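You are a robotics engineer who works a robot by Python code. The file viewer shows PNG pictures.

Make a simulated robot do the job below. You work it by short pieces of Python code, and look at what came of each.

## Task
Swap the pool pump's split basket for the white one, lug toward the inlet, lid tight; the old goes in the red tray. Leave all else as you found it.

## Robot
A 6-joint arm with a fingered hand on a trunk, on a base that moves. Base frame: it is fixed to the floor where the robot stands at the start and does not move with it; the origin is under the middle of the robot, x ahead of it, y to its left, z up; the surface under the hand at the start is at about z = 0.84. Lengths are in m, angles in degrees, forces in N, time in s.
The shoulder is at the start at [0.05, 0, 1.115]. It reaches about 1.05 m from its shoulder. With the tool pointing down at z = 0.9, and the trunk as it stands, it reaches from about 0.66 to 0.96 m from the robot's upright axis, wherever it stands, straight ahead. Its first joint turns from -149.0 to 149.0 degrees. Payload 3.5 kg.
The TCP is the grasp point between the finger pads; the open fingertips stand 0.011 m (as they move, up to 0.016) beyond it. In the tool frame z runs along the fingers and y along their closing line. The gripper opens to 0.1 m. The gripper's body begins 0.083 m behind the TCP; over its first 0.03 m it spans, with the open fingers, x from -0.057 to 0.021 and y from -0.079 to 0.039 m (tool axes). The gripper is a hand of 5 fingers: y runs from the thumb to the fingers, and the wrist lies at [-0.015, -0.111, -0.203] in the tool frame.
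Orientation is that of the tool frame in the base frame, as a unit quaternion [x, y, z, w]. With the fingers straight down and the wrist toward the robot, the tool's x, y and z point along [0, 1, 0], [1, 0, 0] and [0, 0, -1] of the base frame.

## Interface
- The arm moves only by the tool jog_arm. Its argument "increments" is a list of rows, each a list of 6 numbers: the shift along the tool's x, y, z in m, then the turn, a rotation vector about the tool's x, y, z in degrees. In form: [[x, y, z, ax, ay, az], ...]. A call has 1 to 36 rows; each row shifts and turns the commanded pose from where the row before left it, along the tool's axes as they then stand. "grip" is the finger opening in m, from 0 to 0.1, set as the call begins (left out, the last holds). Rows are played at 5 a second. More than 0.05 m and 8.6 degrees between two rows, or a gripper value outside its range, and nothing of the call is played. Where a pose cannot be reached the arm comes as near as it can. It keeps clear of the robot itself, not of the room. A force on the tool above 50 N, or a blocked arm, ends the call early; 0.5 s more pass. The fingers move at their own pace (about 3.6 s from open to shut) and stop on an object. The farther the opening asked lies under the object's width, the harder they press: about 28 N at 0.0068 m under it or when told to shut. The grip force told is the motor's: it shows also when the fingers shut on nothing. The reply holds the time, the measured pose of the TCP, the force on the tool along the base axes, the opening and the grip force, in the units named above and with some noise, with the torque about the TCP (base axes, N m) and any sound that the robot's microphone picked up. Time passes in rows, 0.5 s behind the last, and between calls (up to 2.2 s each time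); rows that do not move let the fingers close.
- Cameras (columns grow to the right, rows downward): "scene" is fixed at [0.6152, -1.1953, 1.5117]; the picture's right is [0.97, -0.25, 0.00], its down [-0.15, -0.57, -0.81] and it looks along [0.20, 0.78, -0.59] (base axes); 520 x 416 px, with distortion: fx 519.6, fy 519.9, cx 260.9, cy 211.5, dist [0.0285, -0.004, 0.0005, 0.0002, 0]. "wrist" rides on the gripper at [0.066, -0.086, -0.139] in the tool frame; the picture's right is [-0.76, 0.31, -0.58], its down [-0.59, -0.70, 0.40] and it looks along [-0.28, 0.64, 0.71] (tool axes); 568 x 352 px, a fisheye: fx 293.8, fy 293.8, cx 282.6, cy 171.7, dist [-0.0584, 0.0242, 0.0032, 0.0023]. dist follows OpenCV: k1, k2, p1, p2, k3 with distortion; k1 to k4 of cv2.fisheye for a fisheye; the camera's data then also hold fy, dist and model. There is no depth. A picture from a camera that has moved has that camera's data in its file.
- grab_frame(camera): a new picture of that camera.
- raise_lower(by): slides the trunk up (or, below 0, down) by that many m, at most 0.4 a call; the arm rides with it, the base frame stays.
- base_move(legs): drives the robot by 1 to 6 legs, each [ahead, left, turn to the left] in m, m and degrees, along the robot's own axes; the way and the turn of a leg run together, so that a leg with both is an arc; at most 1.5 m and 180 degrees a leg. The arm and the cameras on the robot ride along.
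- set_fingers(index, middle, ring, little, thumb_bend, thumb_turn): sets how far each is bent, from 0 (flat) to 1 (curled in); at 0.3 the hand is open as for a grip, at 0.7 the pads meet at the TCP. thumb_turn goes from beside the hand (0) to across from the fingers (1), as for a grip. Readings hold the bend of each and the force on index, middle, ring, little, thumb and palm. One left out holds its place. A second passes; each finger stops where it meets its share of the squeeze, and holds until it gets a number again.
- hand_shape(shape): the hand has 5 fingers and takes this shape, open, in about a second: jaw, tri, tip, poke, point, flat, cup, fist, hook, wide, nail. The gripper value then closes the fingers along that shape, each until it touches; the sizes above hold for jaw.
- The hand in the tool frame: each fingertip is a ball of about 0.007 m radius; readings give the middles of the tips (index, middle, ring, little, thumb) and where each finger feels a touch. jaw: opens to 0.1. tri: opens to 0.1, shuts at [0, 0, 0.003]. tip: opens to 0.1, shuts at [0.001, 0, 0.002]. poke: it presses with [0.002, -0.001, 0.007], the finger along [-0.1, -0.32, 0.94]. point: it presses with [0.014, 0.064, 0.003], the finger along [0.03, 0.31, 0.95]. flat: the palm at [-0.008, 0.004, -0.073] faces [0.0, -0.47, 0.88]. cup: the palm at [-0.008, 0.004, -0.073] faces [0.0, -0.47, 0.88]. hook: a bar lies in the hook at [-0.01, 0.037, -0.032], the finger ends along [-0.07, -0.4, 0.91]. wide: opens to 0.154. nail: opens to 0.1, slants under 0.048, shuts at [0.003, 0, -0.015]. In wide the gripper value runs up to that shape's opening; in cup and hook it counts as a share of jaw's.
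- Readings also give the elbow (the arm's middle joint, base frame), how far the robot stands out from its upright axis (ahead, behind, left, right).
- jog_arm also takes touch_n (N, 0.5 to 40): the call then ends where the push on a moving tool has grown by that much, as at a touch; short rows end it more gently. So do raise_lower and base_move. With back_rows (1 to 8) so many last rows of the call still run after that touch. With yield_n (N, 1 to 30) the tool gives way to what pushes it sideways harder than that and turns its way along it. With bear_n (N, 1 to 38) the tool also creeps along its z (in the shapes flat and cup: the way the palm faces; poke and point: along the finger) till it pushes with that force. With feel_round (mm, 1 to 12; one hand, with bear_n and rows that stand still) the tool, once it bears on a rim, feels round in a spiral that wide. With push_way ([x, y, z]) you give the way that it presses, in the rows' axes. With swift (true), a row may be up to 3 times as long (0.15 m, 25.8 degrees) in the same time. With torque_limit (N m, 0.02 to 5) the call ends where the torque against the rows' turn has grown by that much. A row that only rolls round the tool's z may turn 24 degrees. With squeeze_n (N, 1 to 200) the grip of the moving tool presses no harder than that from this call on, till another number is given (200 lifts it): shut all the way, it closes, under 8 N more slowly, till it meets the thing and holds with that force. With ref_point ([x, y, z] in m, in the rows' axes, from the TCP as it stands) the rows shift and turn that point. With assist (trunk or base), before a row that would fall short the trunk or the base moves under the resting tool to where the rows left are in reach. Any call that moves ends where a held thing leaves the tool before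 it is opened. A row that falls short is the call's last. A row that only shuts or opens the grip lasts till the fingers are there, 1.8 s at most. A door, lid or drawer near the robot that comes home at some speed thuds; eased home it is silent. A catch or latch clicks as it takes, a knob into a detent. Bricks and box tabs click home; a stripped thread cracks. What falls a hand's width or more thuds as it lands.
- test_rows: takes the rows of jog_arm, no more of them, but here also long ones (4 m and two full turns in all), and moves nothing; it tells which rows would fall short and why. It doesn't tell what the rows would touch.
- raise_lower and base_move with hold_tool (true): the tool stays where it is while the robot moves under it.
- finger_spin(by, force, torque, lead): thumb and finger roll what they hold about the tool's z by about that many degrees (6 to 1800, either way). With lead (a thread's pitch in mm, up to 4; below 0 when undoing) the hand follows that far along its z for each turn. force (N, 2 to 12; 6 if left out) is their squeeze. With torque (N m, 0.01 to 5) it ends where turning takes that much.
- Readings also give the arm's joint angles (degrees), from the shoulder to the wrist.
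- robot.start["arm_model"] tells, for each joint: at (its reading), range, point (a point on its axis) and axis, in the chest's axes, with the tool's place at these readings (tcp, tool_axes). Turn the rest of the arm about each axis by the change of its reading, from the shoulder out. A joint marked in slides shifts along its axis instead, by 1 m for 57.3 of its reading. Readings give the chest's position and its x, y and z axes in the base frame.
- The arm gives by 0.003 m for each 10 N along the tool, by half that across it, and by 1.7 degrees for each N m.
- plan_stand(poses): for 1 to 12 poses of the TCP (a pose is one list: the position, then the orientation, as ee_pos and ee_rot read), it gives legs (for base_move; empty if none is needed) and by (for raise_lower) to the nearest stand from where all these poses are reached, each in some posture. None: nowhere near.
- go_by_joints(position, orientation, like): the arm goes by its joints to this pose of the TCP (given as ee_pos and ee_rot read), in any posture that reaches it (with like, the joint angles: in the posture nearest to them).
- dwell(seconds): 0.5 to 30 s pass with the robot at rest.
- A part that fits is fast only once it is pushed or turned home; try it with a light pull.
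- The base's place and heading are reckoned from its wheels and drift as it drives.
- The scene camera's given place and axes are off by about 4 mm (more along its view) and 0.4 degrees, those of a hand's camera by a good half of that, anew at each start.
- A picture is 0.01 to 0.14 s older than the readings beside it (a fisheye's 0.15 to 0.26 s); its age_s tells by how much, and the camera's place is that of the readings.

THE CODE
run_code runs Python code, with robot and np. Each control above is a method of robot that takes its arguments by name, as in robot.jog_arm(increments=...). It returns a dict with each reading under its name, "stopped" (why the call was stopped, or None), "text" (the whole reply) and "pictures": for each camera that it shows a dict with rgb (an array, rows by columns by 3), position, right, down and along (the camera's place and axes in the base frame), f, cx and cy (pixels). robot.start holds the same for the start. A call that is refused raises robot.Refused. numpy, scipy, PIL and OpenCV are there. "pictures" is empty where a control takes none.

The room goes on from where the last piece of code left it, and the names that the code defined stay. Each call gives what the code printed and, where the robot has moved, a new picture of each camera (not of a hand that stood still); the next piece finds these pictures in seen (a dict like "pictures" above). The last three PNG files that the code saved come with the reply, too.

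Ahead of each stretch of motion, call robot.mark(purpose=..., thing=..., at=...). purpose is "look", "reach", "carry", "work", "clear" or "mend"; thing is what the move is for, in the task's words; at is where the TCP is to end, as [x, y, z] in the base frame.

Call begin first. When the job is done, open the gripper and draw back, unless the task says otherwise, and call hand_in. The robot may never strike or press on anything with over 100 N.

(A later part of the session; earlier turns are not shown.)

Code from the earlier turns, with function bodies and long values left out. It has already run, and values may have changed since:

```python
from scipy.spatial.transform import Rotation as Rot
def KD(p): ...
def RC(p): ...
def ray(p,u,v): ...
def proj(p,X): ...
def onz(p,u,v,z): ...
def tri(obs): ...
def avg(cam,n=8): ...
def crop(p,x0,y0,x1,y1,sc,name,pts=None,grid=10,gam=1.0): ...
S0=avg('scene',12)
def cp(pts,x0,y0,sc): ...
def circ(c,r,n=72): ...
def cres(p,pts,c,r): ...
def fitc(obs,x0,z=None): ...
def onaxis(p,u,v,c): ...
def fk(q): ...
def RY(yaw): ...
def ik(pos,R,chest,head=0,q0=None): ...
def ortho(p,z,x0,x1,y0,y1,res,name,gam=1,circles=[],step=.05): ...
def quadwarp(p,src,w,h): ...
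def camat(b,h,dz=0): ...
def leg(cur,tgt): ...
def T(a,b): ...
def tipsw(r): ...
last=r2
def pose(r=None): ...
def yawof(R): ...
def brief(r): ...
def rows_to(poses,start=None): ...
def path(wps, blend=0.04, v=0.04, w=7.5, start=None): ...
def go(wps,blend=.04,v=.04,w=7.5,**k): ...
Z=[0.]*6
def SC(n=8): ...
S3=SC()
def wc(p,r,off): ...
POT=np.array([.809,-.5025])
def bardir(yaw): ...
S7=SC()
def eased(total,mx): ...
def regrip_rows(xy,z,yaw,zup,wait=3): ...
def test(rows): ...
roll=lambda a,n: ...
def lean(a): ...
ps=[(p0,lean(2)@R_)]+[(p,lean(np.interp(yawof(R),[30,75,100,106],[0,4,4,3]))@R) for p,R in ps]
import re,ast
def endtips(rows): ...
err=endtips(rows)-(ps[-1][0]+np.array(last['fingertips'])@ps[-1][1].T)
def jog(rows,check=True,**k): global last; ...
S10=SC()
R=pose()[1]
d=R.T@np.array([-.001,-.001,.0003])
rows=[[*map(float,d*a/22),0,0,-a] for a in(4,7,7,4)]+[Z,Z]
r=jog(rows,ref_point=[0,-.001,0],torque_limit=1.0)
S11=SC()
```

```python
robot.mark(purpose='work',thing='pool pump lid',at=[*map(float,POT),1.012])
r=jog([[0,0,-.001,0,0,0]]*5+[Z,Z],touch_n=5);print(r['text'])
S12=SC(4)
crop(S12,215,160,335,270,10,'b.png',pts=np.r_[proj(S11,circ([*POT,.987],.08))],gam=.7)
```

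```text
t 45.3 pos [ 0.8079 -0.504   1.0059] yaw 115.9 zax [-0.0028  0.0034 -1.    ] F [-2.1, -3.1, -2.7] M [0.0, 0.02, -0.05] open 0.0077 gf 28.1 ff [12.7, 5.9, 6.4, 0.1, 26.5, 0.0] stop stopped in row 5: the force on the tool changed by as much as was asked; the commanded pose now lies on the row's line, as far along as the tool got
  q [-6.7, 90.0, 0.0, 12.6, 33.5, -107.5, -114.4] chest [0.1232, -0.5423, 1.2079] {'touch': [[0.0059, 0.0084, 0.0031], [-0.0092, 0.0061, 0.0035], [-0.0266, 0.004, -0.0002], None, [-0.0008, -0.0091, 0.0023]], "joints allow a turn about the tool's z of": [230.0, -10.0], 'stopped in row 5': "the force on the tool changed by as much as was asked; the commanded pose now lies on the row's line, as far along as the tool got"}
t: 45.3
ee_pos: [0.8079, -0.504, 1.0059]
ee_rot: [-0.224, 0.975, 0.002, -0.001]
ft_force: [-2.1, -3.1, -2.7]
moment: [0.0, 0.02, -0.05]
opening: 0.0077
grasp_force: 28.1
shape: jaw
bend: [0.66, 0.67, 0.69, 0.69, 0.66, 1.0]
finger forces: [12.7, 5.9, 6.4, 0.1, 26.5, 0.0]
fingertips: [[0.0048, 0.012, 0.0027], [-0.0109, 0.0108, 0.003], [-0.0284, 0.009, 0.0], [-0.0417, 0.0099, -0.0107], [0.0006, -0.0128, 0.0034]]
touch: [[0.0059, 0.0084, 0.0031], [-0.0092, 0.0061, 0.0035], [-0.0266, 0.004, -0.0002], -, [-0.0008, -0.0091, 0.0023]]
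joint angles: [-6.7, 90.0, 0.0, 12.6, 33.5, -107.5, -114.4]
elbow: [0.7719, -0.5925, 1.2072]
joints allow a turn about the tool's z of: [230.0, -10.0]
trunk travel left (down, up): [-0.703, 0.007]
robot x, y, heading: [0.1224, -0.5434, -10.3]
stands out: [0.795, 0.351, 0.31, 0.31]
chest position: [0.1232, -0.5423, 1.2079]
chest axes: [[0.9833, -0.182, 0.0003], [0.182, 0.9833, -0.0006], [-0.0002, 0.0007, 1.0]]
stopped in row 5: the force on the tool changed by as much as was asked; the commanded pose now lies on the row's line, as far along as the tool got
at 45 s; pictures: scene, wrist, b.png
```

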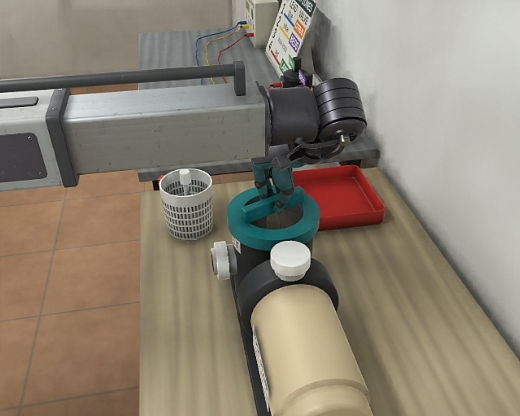

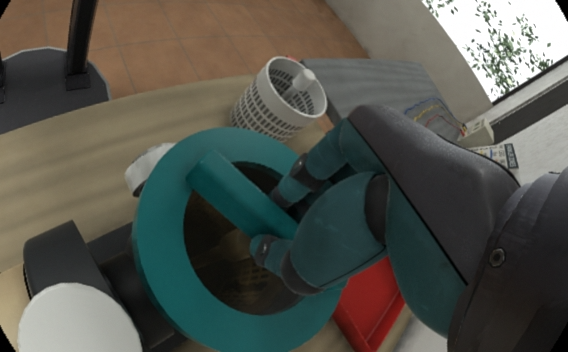

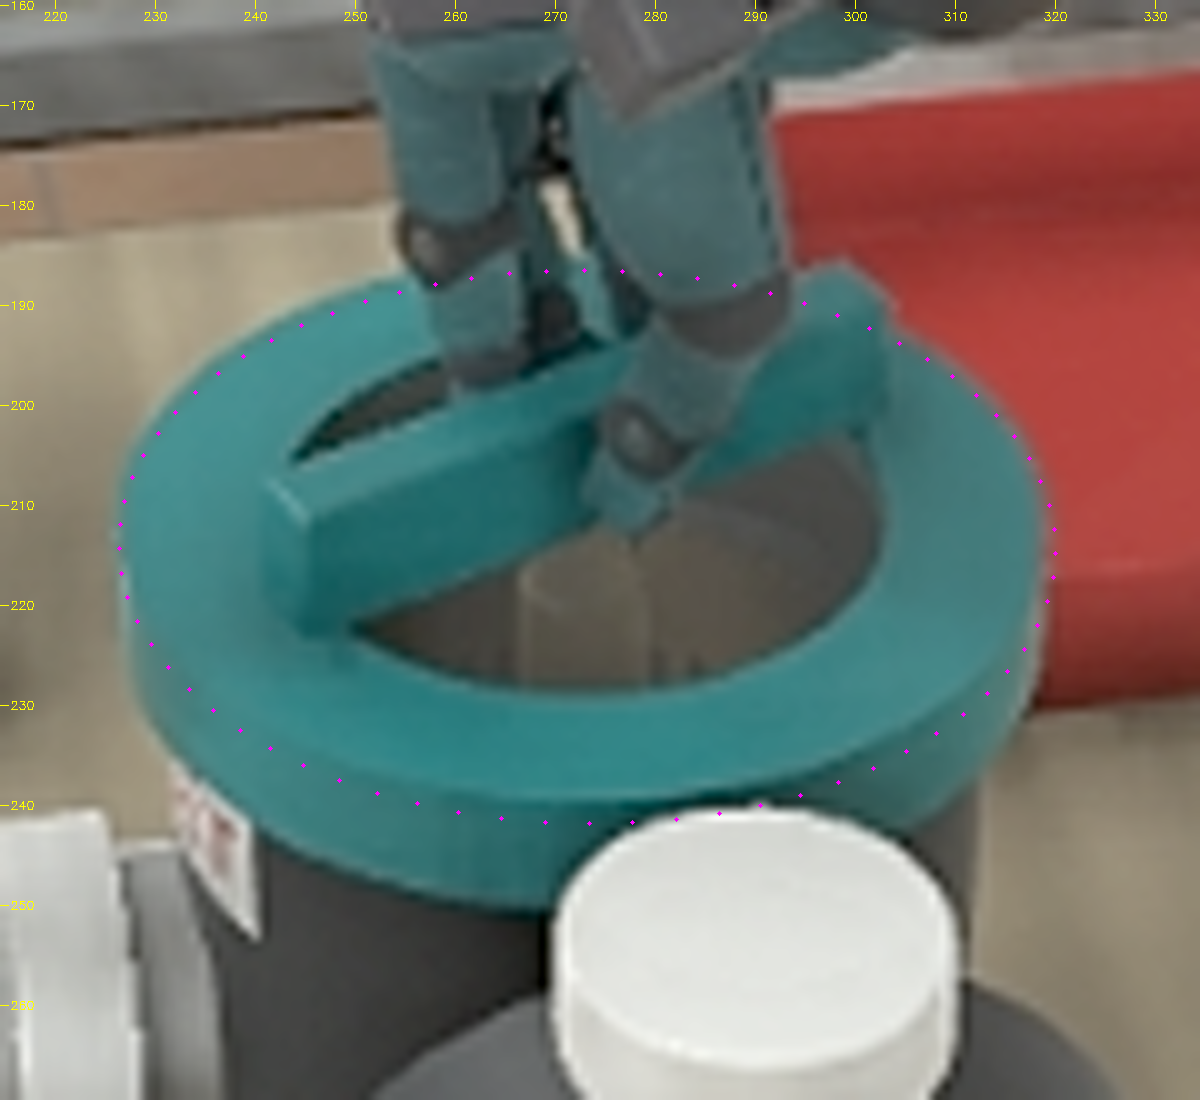

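```python
def cmdpose():
    t0=endtips([Z]).mean(0);z=endtips([[0,0,1,0,0,0]]).mean(0)-t0;x=endtips([[1,0,0,0,0,0]]).mean(0)-t0
    z/=np.linalg.norm(z);x-=z*(x@z);x/=np.linalg.norm(x);R=np.c_[x,np.cross(z,x),z]
    return t0-R@np.mean(last['fingertips'],0),R
c0=cmdpose();print(c0[0],yawof(c0[1]),c0[1][:,2])
POT=np.array([.8085,-.503])
y0=yawof(c0[1])
ps=path([[*POT,1.038,y0-4],[*POT,1.038,-68],[*POT,1.004,-71]],blend=.006,v=.014,w=8.3,start=c0)
ps=[(p,lean(np.interp(yawof(R),[30,75,120],[0,4,4])*np.interp(p[2],[1.01,1.035],[0,1]))@R) for p,R in ps]
for p,R in ps: print(p,round(yawof(R),1))
rows=[Z]*3+rows_to(ps,c0);print(len(rows),test(rows),np.linalg.norm(np.array(rows)[:,3:],axis=1).max())
```

```text
[ 0.8077 -0.5024  1.0071] 115.72410763628733 [-0.003  0.001 -1.   ]
[ 0.8078 -0.5025  1.0117] 115.1
[ 0.808  -0.5027  1.0209] 113.9
[ 0.8084 -0.5029  1.0334] 110.9
[ 0.8084 -0.5029  1.0352] 102.8
[ 0.8085 -0.503   1.0361] 94.6
[ 0.8085 -0.503   1.0367] 86.5
[ 0.8085 -0.503   1.0371] 78.3
[ 0.8085 -0.503   1.0374] 70.1
[ 0.8085 -0.503   1.0376] 62.0
[ 0.8085 -0.503   1.0378] 53.8
[ 0.8085 -0.503   1.0379] 45.6
[ 0.8085 -0.503   1.0379] 37.4
[ 0.8085 -0.503   1.038 ] 29.2
[ 0.8085 -0.503   1.038 ] 21.1
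[ 0.8085 -0.503   1.038 ] 12.9
[ 0.8085 -0.503   1.0379] 4.7
[ 0.8085 -0.503   1.0379] -3.5
[ 0.8085 -0.503   1.0377] -11.6
[ 0.8085 -0.503   1.0376] -19.8
[ 0.8085 -0.503   1.0373] -28.0
[ 0.8085 -0.503   1.037 ] -36.2
[ 0.8085 -0.503   1.0366] -44.3
[ 0.8085 -0.503   1.036 ] -52.5
[ 0.8085 -0.503   1.035 ] -60.7
[ 0.8085 -0.503   1.0316] -68.6
[ 0.8085 -0.503   1.0178] -69.8
[ 0.8085 -0.503   1.0086] -70.6
[ 0.8085 -0.503   1.004 ] -71.0
31 every row is in reach 8.205196905653523
at 45 s; pictures: scene, wrist
```

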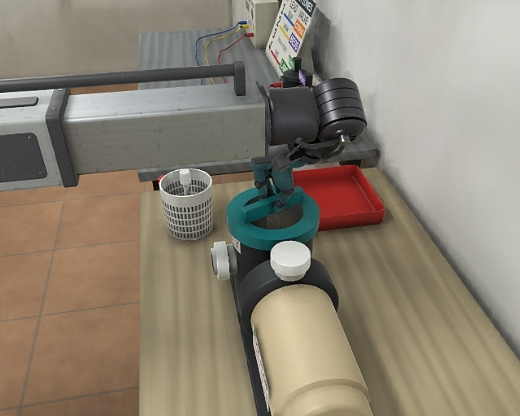

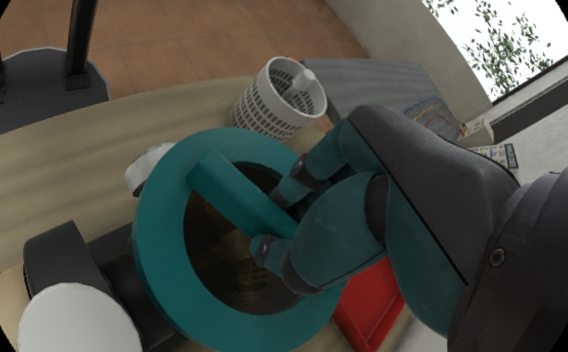

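```python
robot.mark(purpose='reach',thing='pool pump lid',at=[*map(float,POT),1.004])
r=jog(rows,grip=.034)
assert r['stopped'] is None and np.linalg.norm(r['ft_force'])<4
r=jog([Z]*2,grip=0.0)
assert r['grasp_force']>20
robot.mark(purpose='work',thing='pool pump lid',at=[*map(float,POT),1.008])
rows=[[0,0,float(-.004*a/95),0,0,float(-a)] for a in eased(95,8.5)]+[Z,Z]
r=jog(rows,torque_limit=1.0);print(r['fingertips'])
r13=r;S13=SC();W13=avg('wrist')
crop(S13,215,160,335,270,10,'b.png',pts=np.r_[proj(S13,circ([.809,-.5025,.987],.08))],gam=.7)
ortho(S13,1.016,.70,.92,-.62,-.38,.0003,'a.png',circles=[(*POT,.06)]);
```

```text
t 53.4 pos [ 0.8073 -0.5032  1.0046] yaw -71.0 zax [ 0.0023 -0.0016 -1.    ] F [0.3, 0.3, -0.2] M [-0.01, -0.01, -0.04] open 0.0358 gf 0.1 ff [0.0, 0.0, 0.0, 0.1, 0.1, 0.1] stop None
  q [-24.7, 89.9, 0.0, 7.1, -36.9, -86.9, 86.3] chest [0.1229, -0.5416, 1.2079] {"joints allow a turn about the tool's z of": [50.0, -200.0]}
t 55.5 pos [ 0.8075 -0.5058  1.0035] yaw -71.4 zax [-0.0003  0.002  -1.    ] F [-3.8, -6.5, 0.1] M [0.01, 0.11, -0.15] open 0.0021 gf 28.5 ff [21.8, 6.2, 2.7, 2.1, 27.9, 0.0] stop None
  q [-24.6, 89.9, 0.0, 7.1, -36.8, -87.1, 86.3] chest [0.1225, -0.5423, 1.2078] {'mean force': [-0.7, -2.04, 0.37], 'touch': [[0.0137, 0.0078, 0.0029], [-0.0111, 0.0077, 0.0025], [-0.0272, 0.0076, 0.0001], [-0.0416, 0.0085, -0.0114], [0.0026, -0.0083, 0.0043]], "joints allow a turn about the tool's z of": [50.0, -200.0]}
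t 59.1 pos [ 0.8095 -0.5039  1.0056] yaw 23.9 zax [ 0.0023 -0.0039 -1.    ] F [-2.1, 1.2, -4.1] M [0.04, 0.02, -0.1] open 0.0092 gf 27.8 ff [14.2, 5.0, 3.9, 0.1, 24.4, 0.1] stop None
  q [-9.3, 90.1, 0.0, 3.5, 17.6, -57.0, -30.4] chest [0.1232, -0.5418, 1.2078] {'mean force': [-1.91, 0.64, -5.11], 'touch': [[0.0082, 0.0093, 0.0031], [-0.0111, 0.0068, 0.0029], [-0.0266, 0.0039, -0.0008], None, [-0.0009, -0.0081, 0.0026]], "joints allow a turn about the tool's z of": [140.0, -110.0]}
[[0.0069, 0.0134, 0.004], [-0.0116, 0.0124, 0.0027], [-0.0289, 0.0101, -0.0013], [-0.0424, 0.0106, -0.0111], [-0.0011, -0.0132, 0.003]]
at 59 s; pictures: scene, wrist, b.png, a.png
```

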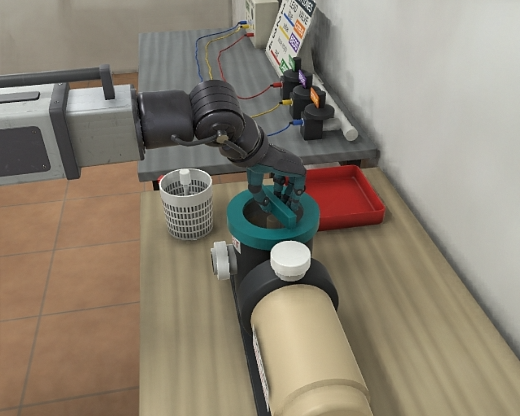

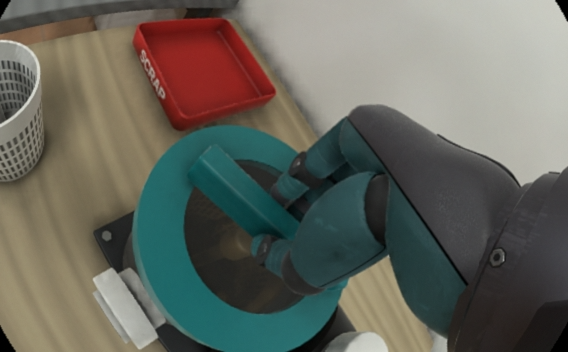

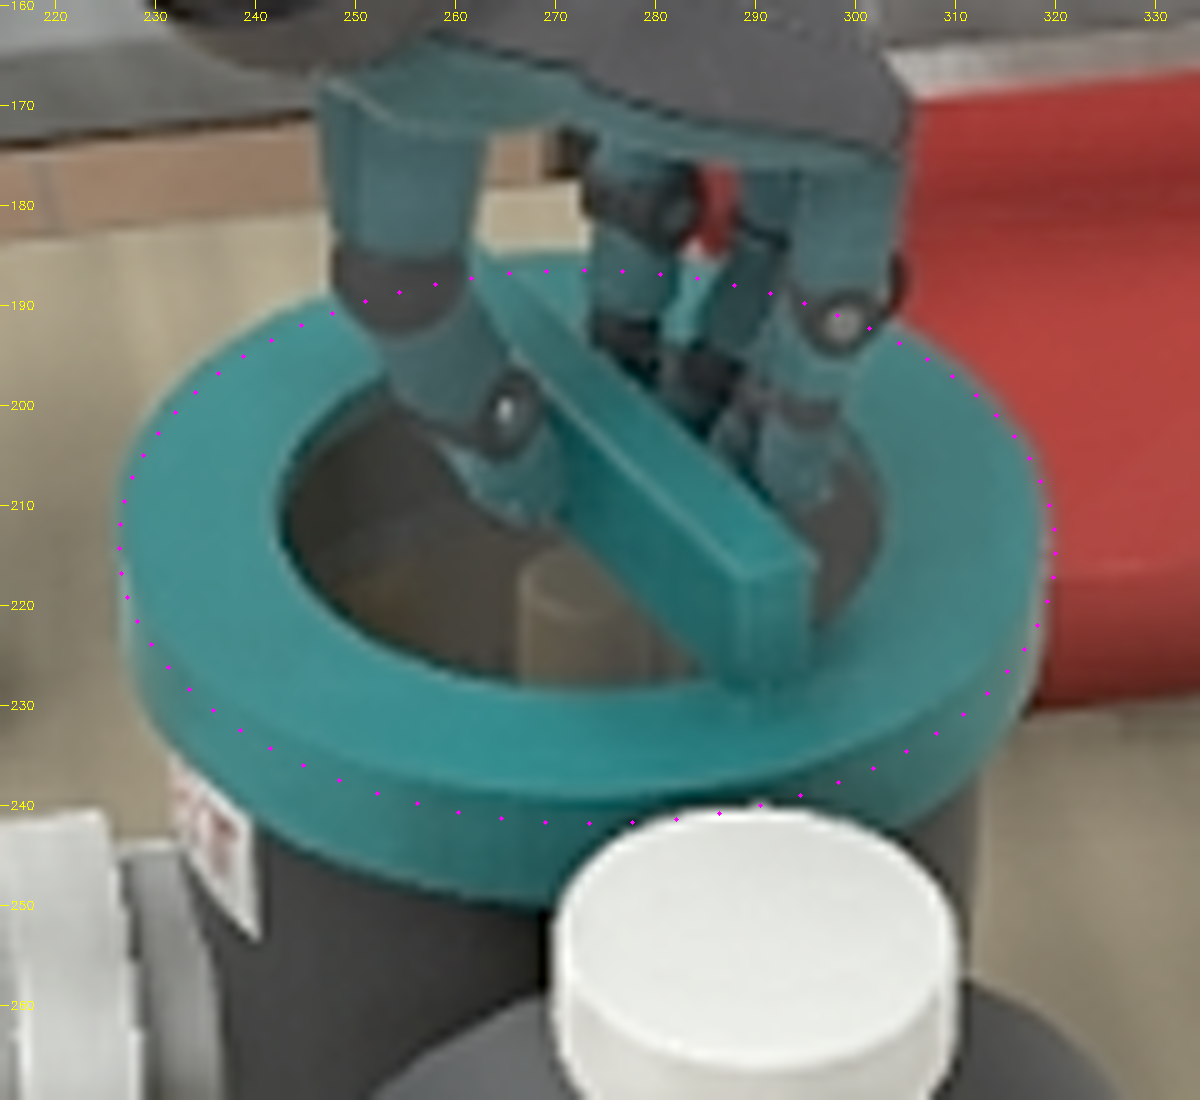

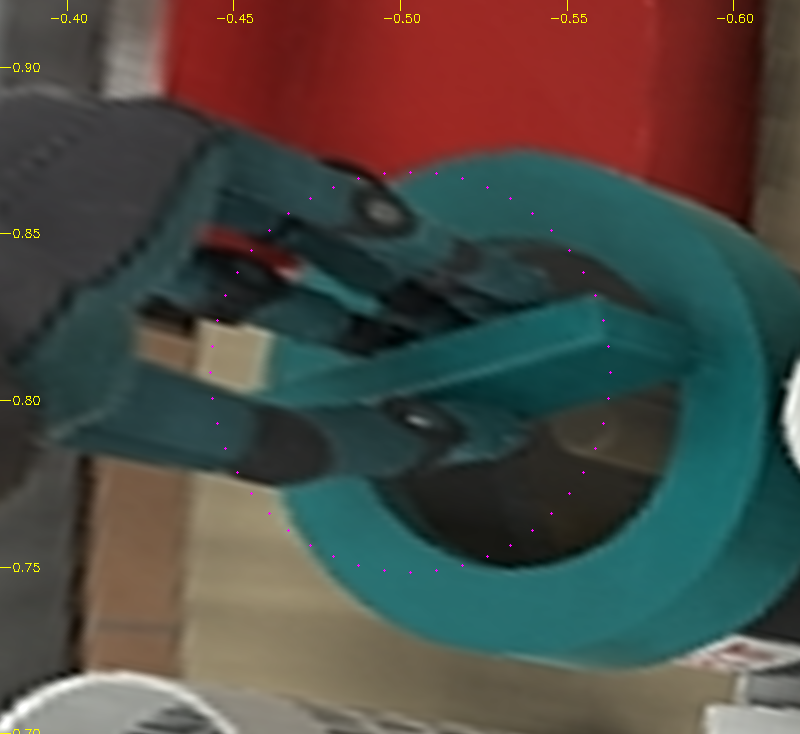

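```python
rows=[[0,0,float(-.0025*a/46),0,0,float(-a)] for a in eased(46,8.5)]+[Z,Z]
r=jog(rows,torque_limit=1.0);print(r['fingertips'])
r14=r;S14=SC();W14=avg('wrist')
crop(S14,215,160,335,270,10,'b.png',pts=np.r_[proj(S14,circ([.809,-.5025,.987],.08))],gam=.7)
print(cmdpose()[0])
```

```text
t 61.6 pos [ 0.8086 -0.5027  1.0072] yaw 70.0 zax [-0.0003 -0.002  -1.    ] F [-0.7, 3.4, -11.0] M [-0.09, 0.02, 0.0] open 0.0017 gf 28.0 ff [17.9, 3.8, 5.8, 1.7, 25.1, 0.0] stop None
  q [-4.8, 90.2, 0.0, 7.7, 36.1, -81.5, -78.4] chest [0.1237, -0.5403, 1.2083] {'mean force': [0.19, 3.19, -10.04], 'touch': [[0.0116, 0.0069, 0.0034], [-0.0108, 0.0072, 0.0036], [-0.0274, 0.0056, 0.0009], [-0.0421, 0.0061, -0.0108], [-0.0021, -0.0086, 0.0029]], "joints allow a turn about the tool's z of": [190.0, -60.0]}
[[0.0123, 0.0105, 0.0024], [-0.0116, 0.0124, 0.0027], [-0.0273, 0.0108, 0.0003], [-0.0421, 0.0117, -0.0114], [-0.0008, -0.0142, 0.0026]]
[ 0.8086 -0.5033  1.0107]
at 62 s; pictures: scene, wrist, b.png
```

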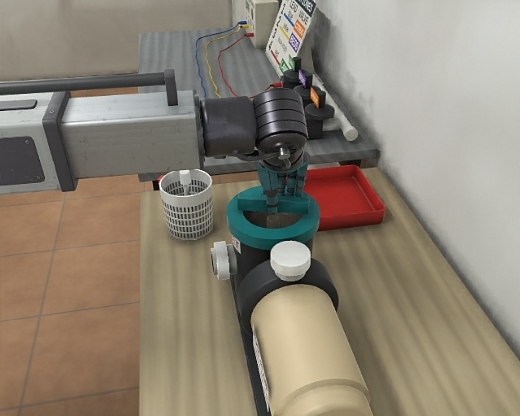

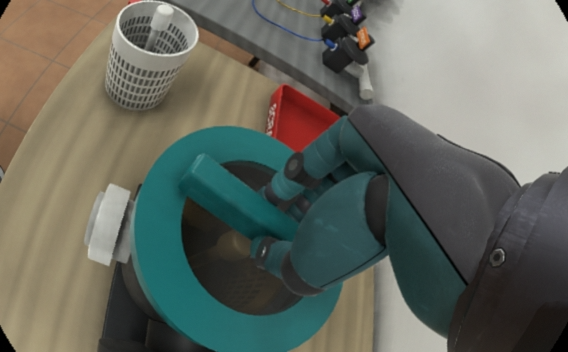

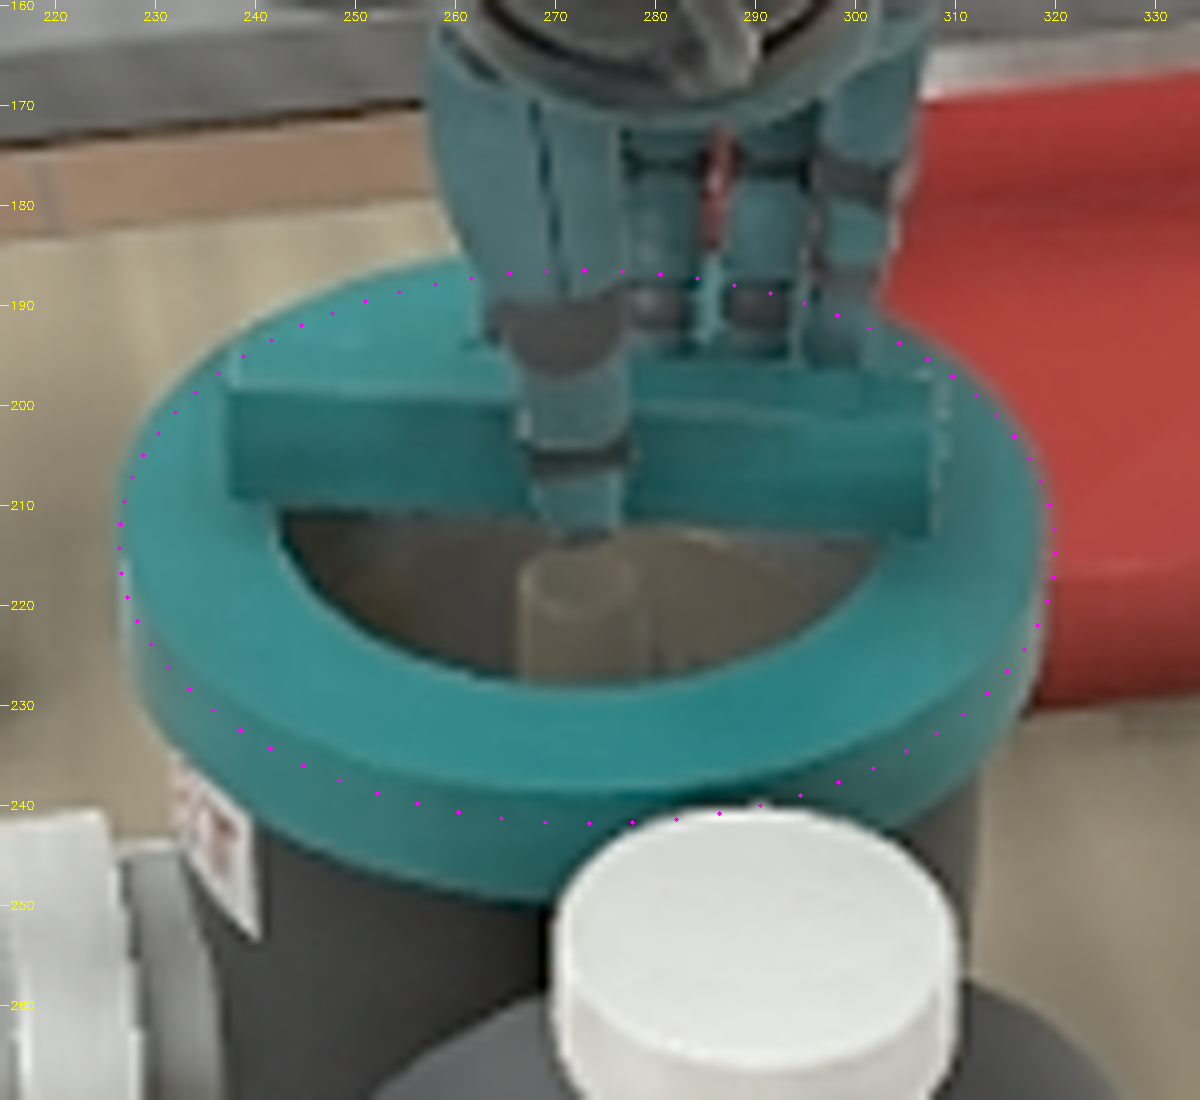

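```python
rows=[[0,0,0,0,0,float(-a)] for a in eased(44,8.5)]+[Z,Z]
r=jog(rows,torque_limit=1.0);print(r['fingertips'])
r15=r;S15=SC();W15=avg('wrist')
crop(S15,215,160,335,270,10,'b.png',pts=np.r_[proj(S15,circ([.809,-.5025,.987],.08))],gam=.7)
ortho(S15,1.016,.70,.92,-.62,-.38,.0003,'a.png',circles=[(*POT,.06)]);
print(cmdpose()[0])
```

```text
t 64.0 pos [ 0.8088 -0.5045  1.0087] yaw 114.1 zax [-0.0043  0.0011 -1.    ] F [-2.2, -1.4, -7.4] M [0.01, 0.01, 0.03] open 0.0084 gf 28.3 ff [16.3, 4.4, 3.5, 0.0, 23.3, 0.1] stop None
  q [-6.5, 90.2, 0.0, 12.5, 33.7, -106.8, -112.9] chest [0.1234, -0.5415, 1.2082] {'mean force': [-1.45, -0.99, -7.7], 'touch': [[0.0016, 0.0094, 0.0033], [-0.0091, 0.0072, 0.0021], [-0.0245, 0.0017, -0.0022], None, [-0.0004, -0.0078, 0.003]], "joints allow a turn about the tool's z of": [230.0, -10.0]}
[[0.0015, 0.0132, 0.0031], [-0.0112, 0.0107, 0.0036], [-0.0259, 0.0076, -0.0028], [-0.0415, 0.0104, -0.0114], [0.0011, -0.0131, 0.003]]
[ 0.8085 -0.5033  1.0109]
at 64 s; pictures: scene, wrist, b.png, a.png
```

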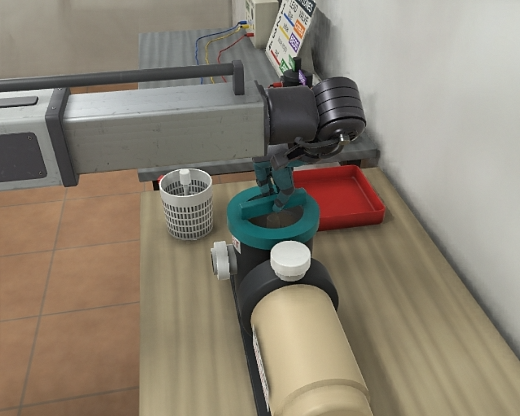

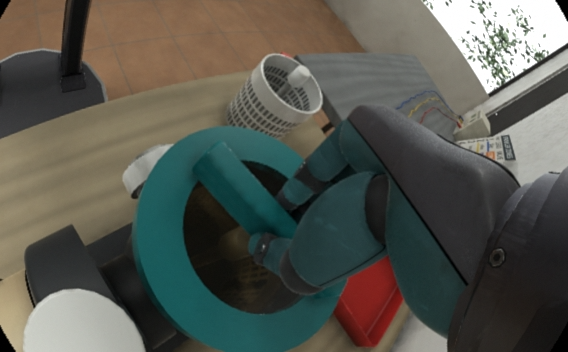

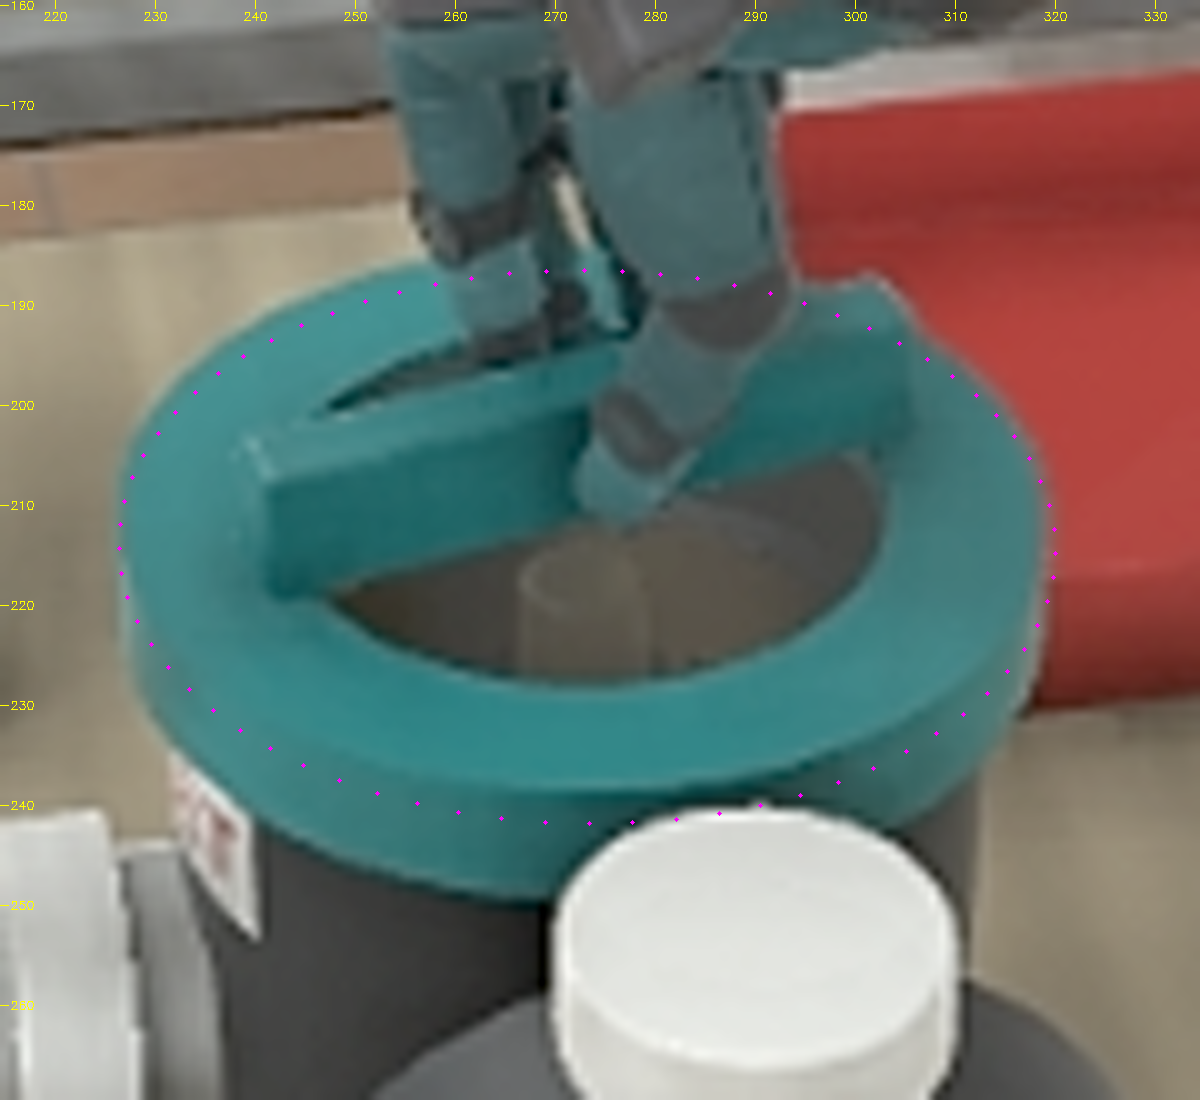

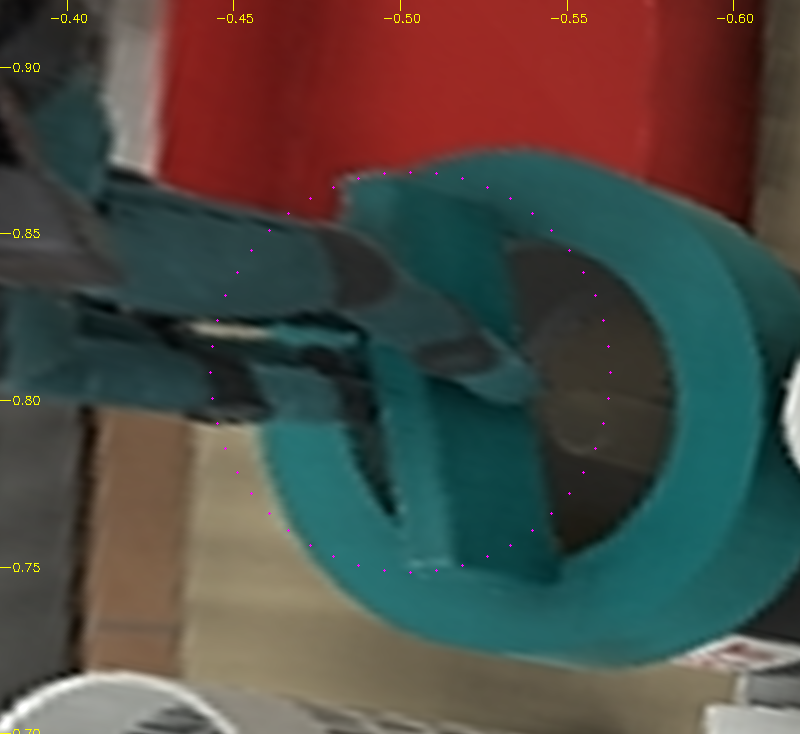

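```python
def swing(xy,z,yaw,zup,wait=3):
    c0=cmdpose();y0=yawof(c0[1]);sg=np.sign(yaw-y0)
    ps=path([[*(c0[0][:2]+np.array(xy))/2,zup,y0+4*sg],[*xy,zup,yaw-3*sg],[*xy,z,yaw]],blend=.006,v=.014,w=8.3,start=c0)
    zl=max(z,c0[0][2])+.002
    ps=[(p,lean(np.interp(yawof(R),[30,75,120],[0,4,4])*np.interp(p[2],[zl,zup-.003],[0,1]))@R) for p,R in ps]
    return [Z]*wait+rows_to(ps,c0)
robot.mark(purpose='reach',thing='pool pump lid',at=[*map(float,POT),1.0055])
r=jog(swing(POT,1.0055,-80.5,1.040),grip=.034)
assert r['stopped'] is None and np.linalg.norm(r['ft_force'])<4
r=jog([Z]*2,grip=0.0)
assert r['grasp_force']>20
robot.mark(purpose='work',thing='pool pump lid',at=[*map(float,POT),1.010])
rows=[[0,0,float(-.005*a/104),0,0,float(-a)] for a in eased(104,8.5)]+[Z,Z]
r=jog(rows,torque_limit=1.0);print(r['fingertips'])
r16=r;S16=SC();W16=avg('wrist')
crop(S16,215,160,335,270,10,'b.png',pts=np.r_[proj(S16,circ([.809,-.5025,.987],.08))],gam=.7)
ortho(S16,1.018,.70,.92,-.62,-.38,.0003,'a.png',circles=[(*POT,.06)]);print(cmdpose()[0])
```

```text
t 73.1 pos [ 0.8087 -0.5043  1.0053] yaw -80.4 zax [ 0.  0. -1.] F [0.2, 0.1, 1.4] M [0.06, 0.0, 0.03] open 0.0337 gf 0.1 ff [0.0, 0.1, 0.0, 0.0, 1.6, 0.0] stop None
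  q [-24.8, 90.0, 0.0, 8.2, -36.8, -92.9, 93.8] chest [0.1244, -0.5416, 1.2089] {'touch': [None, None, None, None, [0.0039, -0.0276, 0.0119]], "joints allow a turn about the tool's z of": [40.0, -210.0]}
t 75.1 pos [ 0.808  -0.5025  1.0048] yaw -79.9 zax [ 0.  0. -1.] F [-0.8, 3.2, -0.2] M [-0.04, -0.02, 0.13] open 0.0132 gf 28.1 ff [11.6, 9.3, 1.9, 0.7, 25.8, 0.0] stop None
  q [-24.9, 90.0, 0.0, 8.1, -36.8, -92.7, 93.6] chest [0.1245, -0.5412, 1.2088] {'mean force': [-0.02, 0.61, 1.35], 'touch': [[0.0049, 0.0086, 0.0028], [-0.012, 0.0119, 0.0049], [-0.0277, 0.0129, -0.0001], [-0.0431, 0.0143, -0.012], [0.0012, -0.0072, 0.0016]], "joints allow a turn about the tool's z of": [40.0, -210.0]}
t 78.6 pos [ 0.8073 -0.5013  1.0063] yaw 23.6 zax [-0.0028 -0.0006 -1.    ] F [-5.8, 6.1, -8.3] M [0.09, -0.01, -0.03] open 0.0116 gf 27.7 ff [13.1, 5.2, 2.1, 0.0, 23.5, 0.0] stop None
  q [-9.6, 90.2, 0.0, 3.4, 17.3, -57.2, -29.5] chest [0.1243, -0.5411, 1.2088] {'mean force': [-6.44, 4.83, -8.22], 'touch': [[0.0027, 0.0089, 0.0035], [-0.0089, 0.0083, 0.0025], [-0.0272, 0.0069, -0.0009], None, [-0.003, -0.0068, 0.0016]], "joints allow a turn about the tool's z of": [140.0, -110.0]}
[[0.0034, 0.0129, 0.0032], [-0.0102, 0.0127, 0.003], [-0.0278, 0.0123, -0.0012], [-0.0423, 0.013, -0.011], [-0.0017, -0.0115, 0.0016]]
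[ 0.8083 -0.5031  1.0099]
at 79 s; pictures: scene, wrist, b.png, a.png
```

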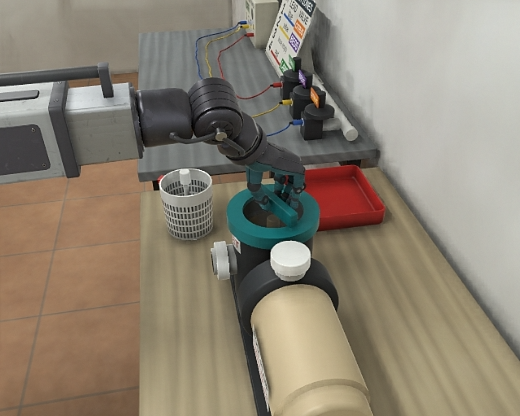

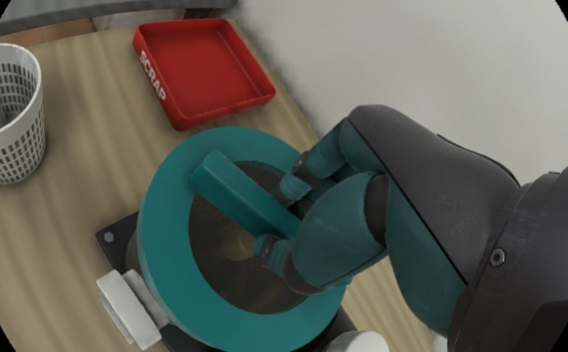

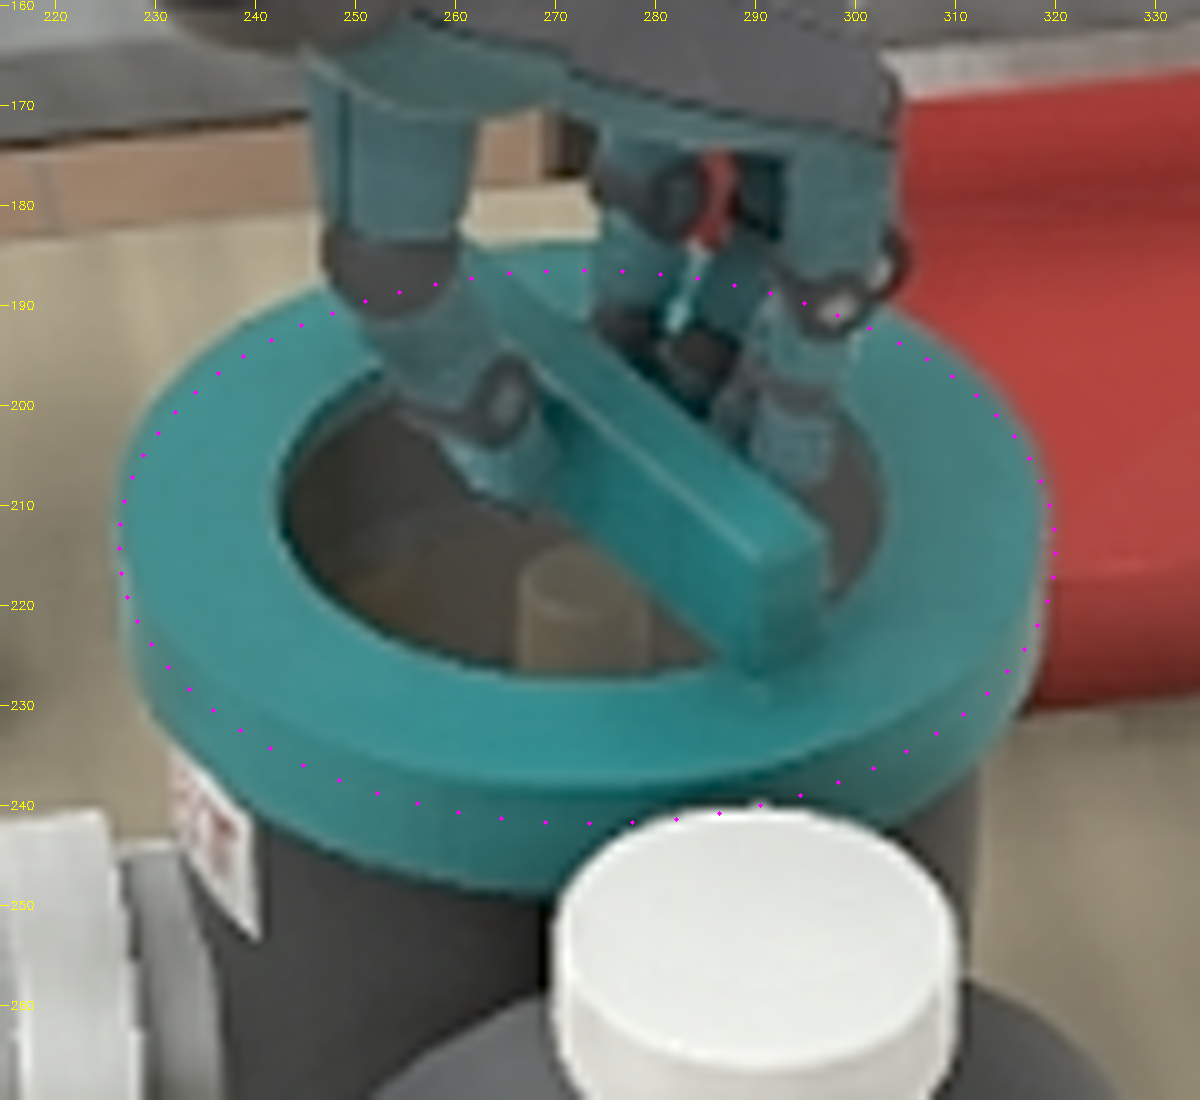

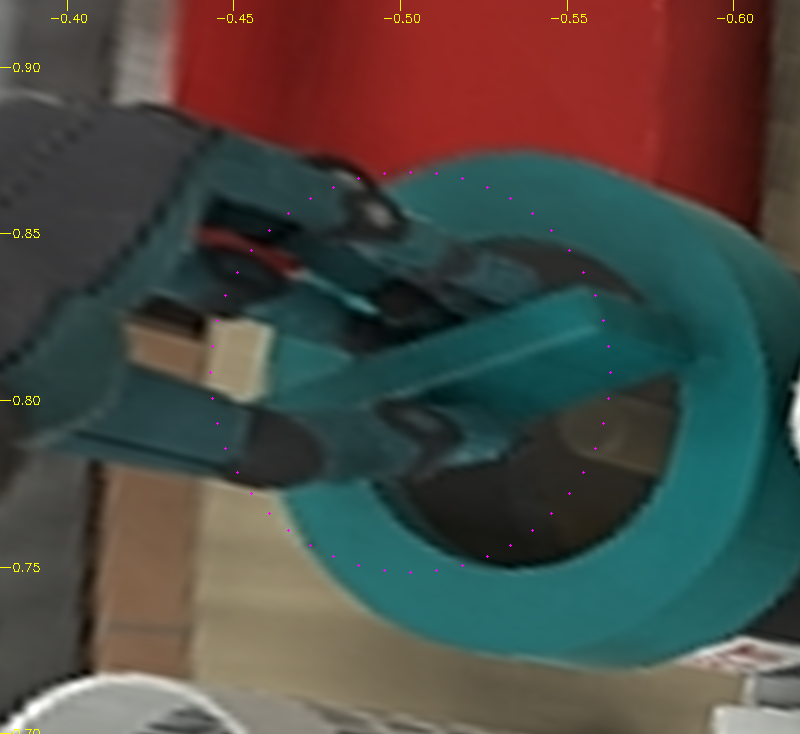

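```python
def turn_rows(dyaw,dxyz=(0,0,0),ref=(0,0,0),mx=8.4):
    p,R=cmdpose();ref=np.array(ref,float);c=p+R@ref;ps=[]
    for a in np.cumsum(eased(dyaw,mx)):
        Rn=Rot.from_euler('z',a,degrees=True).as_matrix()@R
        ps.append((c+np.array(dxyz)*a/dyaw-Rn@ref,Rn))
    return rows_to(ps,(p,R))
rows=turn_rows(52,(-.0018,.0006,.0003))+[Z,Z]
r=jog(rows,torque_limit=1.0);print(r['fingertips'])
r17=r;S17=SC();W17=avg('wrist')
crop(S17,215,160,335,270,10,'b.png',pts=np.r_[proj(S16,circ([.809,-.5025,.987],.08))],gam=.7)
print(cmdpose()[0])
```

```text
t 80.9 pos [ 0.8059 -0.5038  1.0088] yaw 75.5 zax [ 0.002  -0.0003 -1.    ] F [-3.6, -2.1, -5.1] M [0.01, 0.02, -0.13] open 0.0105 gf 28.0 ff [14.9, 4.3, 1.2, 0.1, 23.9, 0.0] stop None
  q [-4.6, 90.2, 0.0, 8.2, 36.8, -85.0, -83.1] chest [0.1233, -0.5423, 1.2077] {'mean force': [-2.69, -2.74, -4.87], 'touch': [[0.0049, 0.0106, 0.0035], [-0.0099, 0.0078, 0.0032], [-0.0257, 0.0053, -0.0023], None, [-0.0008, -0.0062, 0.0035]], "joints allow a turn about the tool's z of": [190.0, -50.0]}
[[0.0036, 0.0142, 0.0033], [-0.0115, 0.0131, 0.0036], [-0.0273, 0.0098, -0.002], [-0.0423, 0.013, -0.011], [-0.0013, -0.0124, 0.002]]
[ 0.8065 -0.5022  1.01  ]
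at 81 s; pictures: scene, wrist, b.png
```

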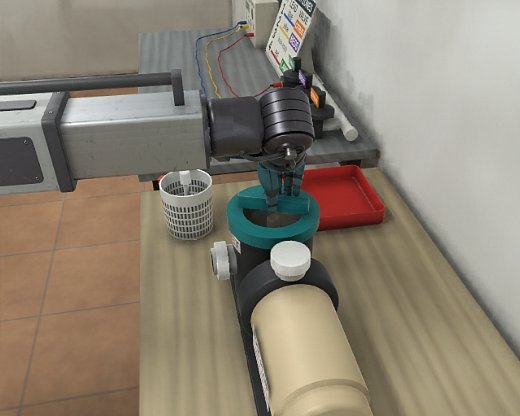

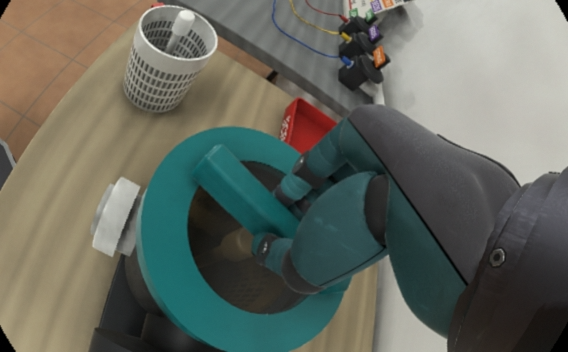

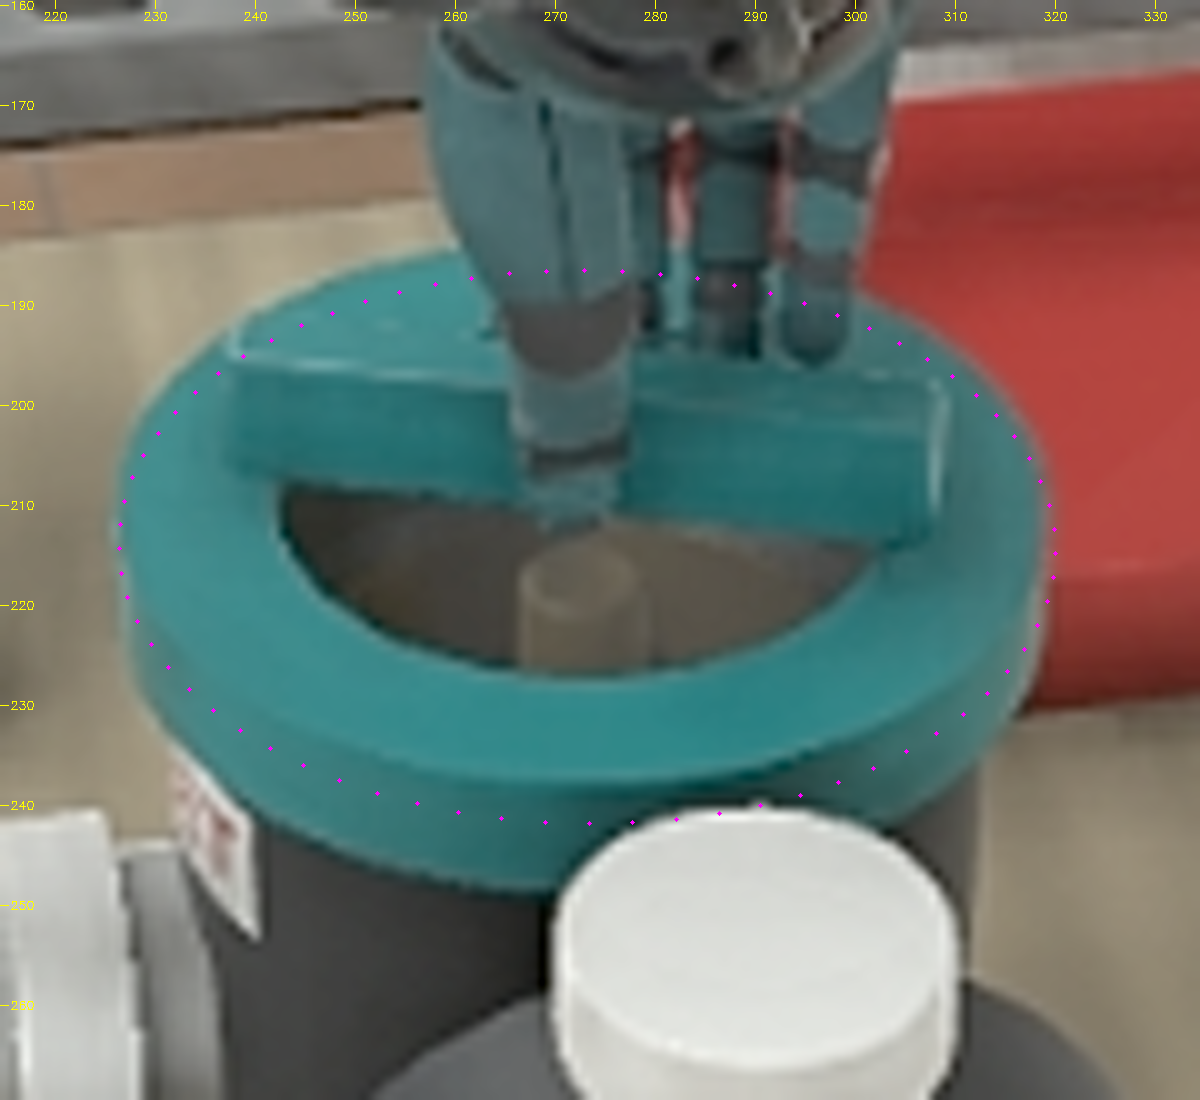

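```python
def lidedge(p):
    a=p['rgb'].astype(float);g=(a[...,1]-a[...,0])
    o=[]
    for x in range(256,265):
        col=g[220:235,x];lo=col[:2].mean();hi=g[231:234,x].mean();o.append(235-np.sum((col-lo)/(hi-lo)))
    for x in range(281,288):
        col=g[220:235,x];lo=col[:2].mean();hi=g[231:234,x].mean();o.append(235-np.sum((col-lo)/(hi-lo)))
    return np.mean(o)
for ang,p in((0,S0),(0,S3),(119,S7),(264,S10),(293,S11),(380,S13),(434,S14),(463,S15),(563,S16),(608,S17)): print(ang,round(lidedge(S0)-lidedge(p),2))
```

```text
0 0.0
0 -0.17
119 -4.08
264 -1.16
293 -1.16
380 -4.58
434 -0.2
463 -0.1
563 -3.93
608 0.73
at 81 s; pictures: none, as the robot has not moved
```

```python
def lidedge(p,xs=range(266,273)):
    a=p['rgb'].astype(float);g=a[...,1]+a[...,2];o=[]
    for x in xs:
        col=g[224:234,x];lo=col[:2].mean();hi=g[232:234,x].mean();o.append(234-np.sum((col-lo)/(hi-lo)))
    return np.mean(o)
def lidedge2(p,xs=range(258,274)):
    a=p['rgb'].astype(float);g=a[...,1]+a[...,2];o=[]
    for x in xs:
        col=g[233:245,x];hi=col[:2].mean();lo=col[-2:].mean();o.append(233+np.sum((col-lo)/(hi-lo)))
    return np.mean(o)
for ang,p in((0,S0),(0,S3),(119,S7),(264,S10),(293,S11),(380,S13),(434,S14),(463,S15),(563,S16),(608,S17)): print(ang,round(lidedge(S0)-lidedge(p),2),round(lidedge2(S0)-lidedge2(p),2))
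```

```text
0 0.0 0.0
0 -0.02 -0.34
119 0.34 -0.98
264 1.36 1.69
293 1.4 1.49
380 1.99 2.17
434 2.21 2.68
463 2.32 2.6
563 2.99 3.12
608 3.29 3.25
at 81 s; pictures: none, as the robot has not moved
```

```python
rows=turn_rows(48,(.0002,-.0015,.0015))+[Z,Z]
r=jog(rows,torque_limit=1.0);print(r['fingertips'])
r18=r;S18=SC();W18=avg('wrist')
print(lidedge(S0)-lidedge(S18),cmdpose()[0])
crop(S18,215,160,335,270,10,'b.png',pts=np.r_[proj(S16,circ([.809,-.5025,.987],.08))],gam=.7)
ortho(S18,1.018,.70,.92,-.62,-.38,.0003,'a.png',circles=[(*POT,.06)]);
```

```text
t 83.1 pos [ 0.8078 -0.5059  1.0093] yaw 123.2 zax [ 0.0033  0.0031 -1.    ] F [-1.6, -4.8, -6.2] M [0.01, 0.03, -0.14] open 0.011 gf 28.2 ff [14.8, 3.7, 1.4, 0.0, 23.8, 0.1] stop None
  q [-7.3, 90.3, 0.0, 13.1, 31.5, -111.1, -120.4] chest [0.1237, -0.5425, 1.2077] {'mean force': [-2.98, -5.15, -6.58], 'touch': [[0.0058, 0.0104, 0.0029], [-0.0109, 0.0076, 0.0035], [-0.0262, 0.0051, -0.0019], None, [-0.0006, -0.0069, 0.0032]], "joints allow a turn about the tool's z of": [240.0, 0.0]}
[[0.0048, 0.0136, 0.0032], [-0.0115, 0.0131, 0.0036], [-0.0272, 0.0095, -0.0011], [-0.0423, 0.013, -0.011], [0.0006, -0.0119, 0.0014]]
3.421940212277093 [ 0.8069 -0.504   1.012 ]
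at 83 s; pictures: scene, wrist, b.png, a.png
```

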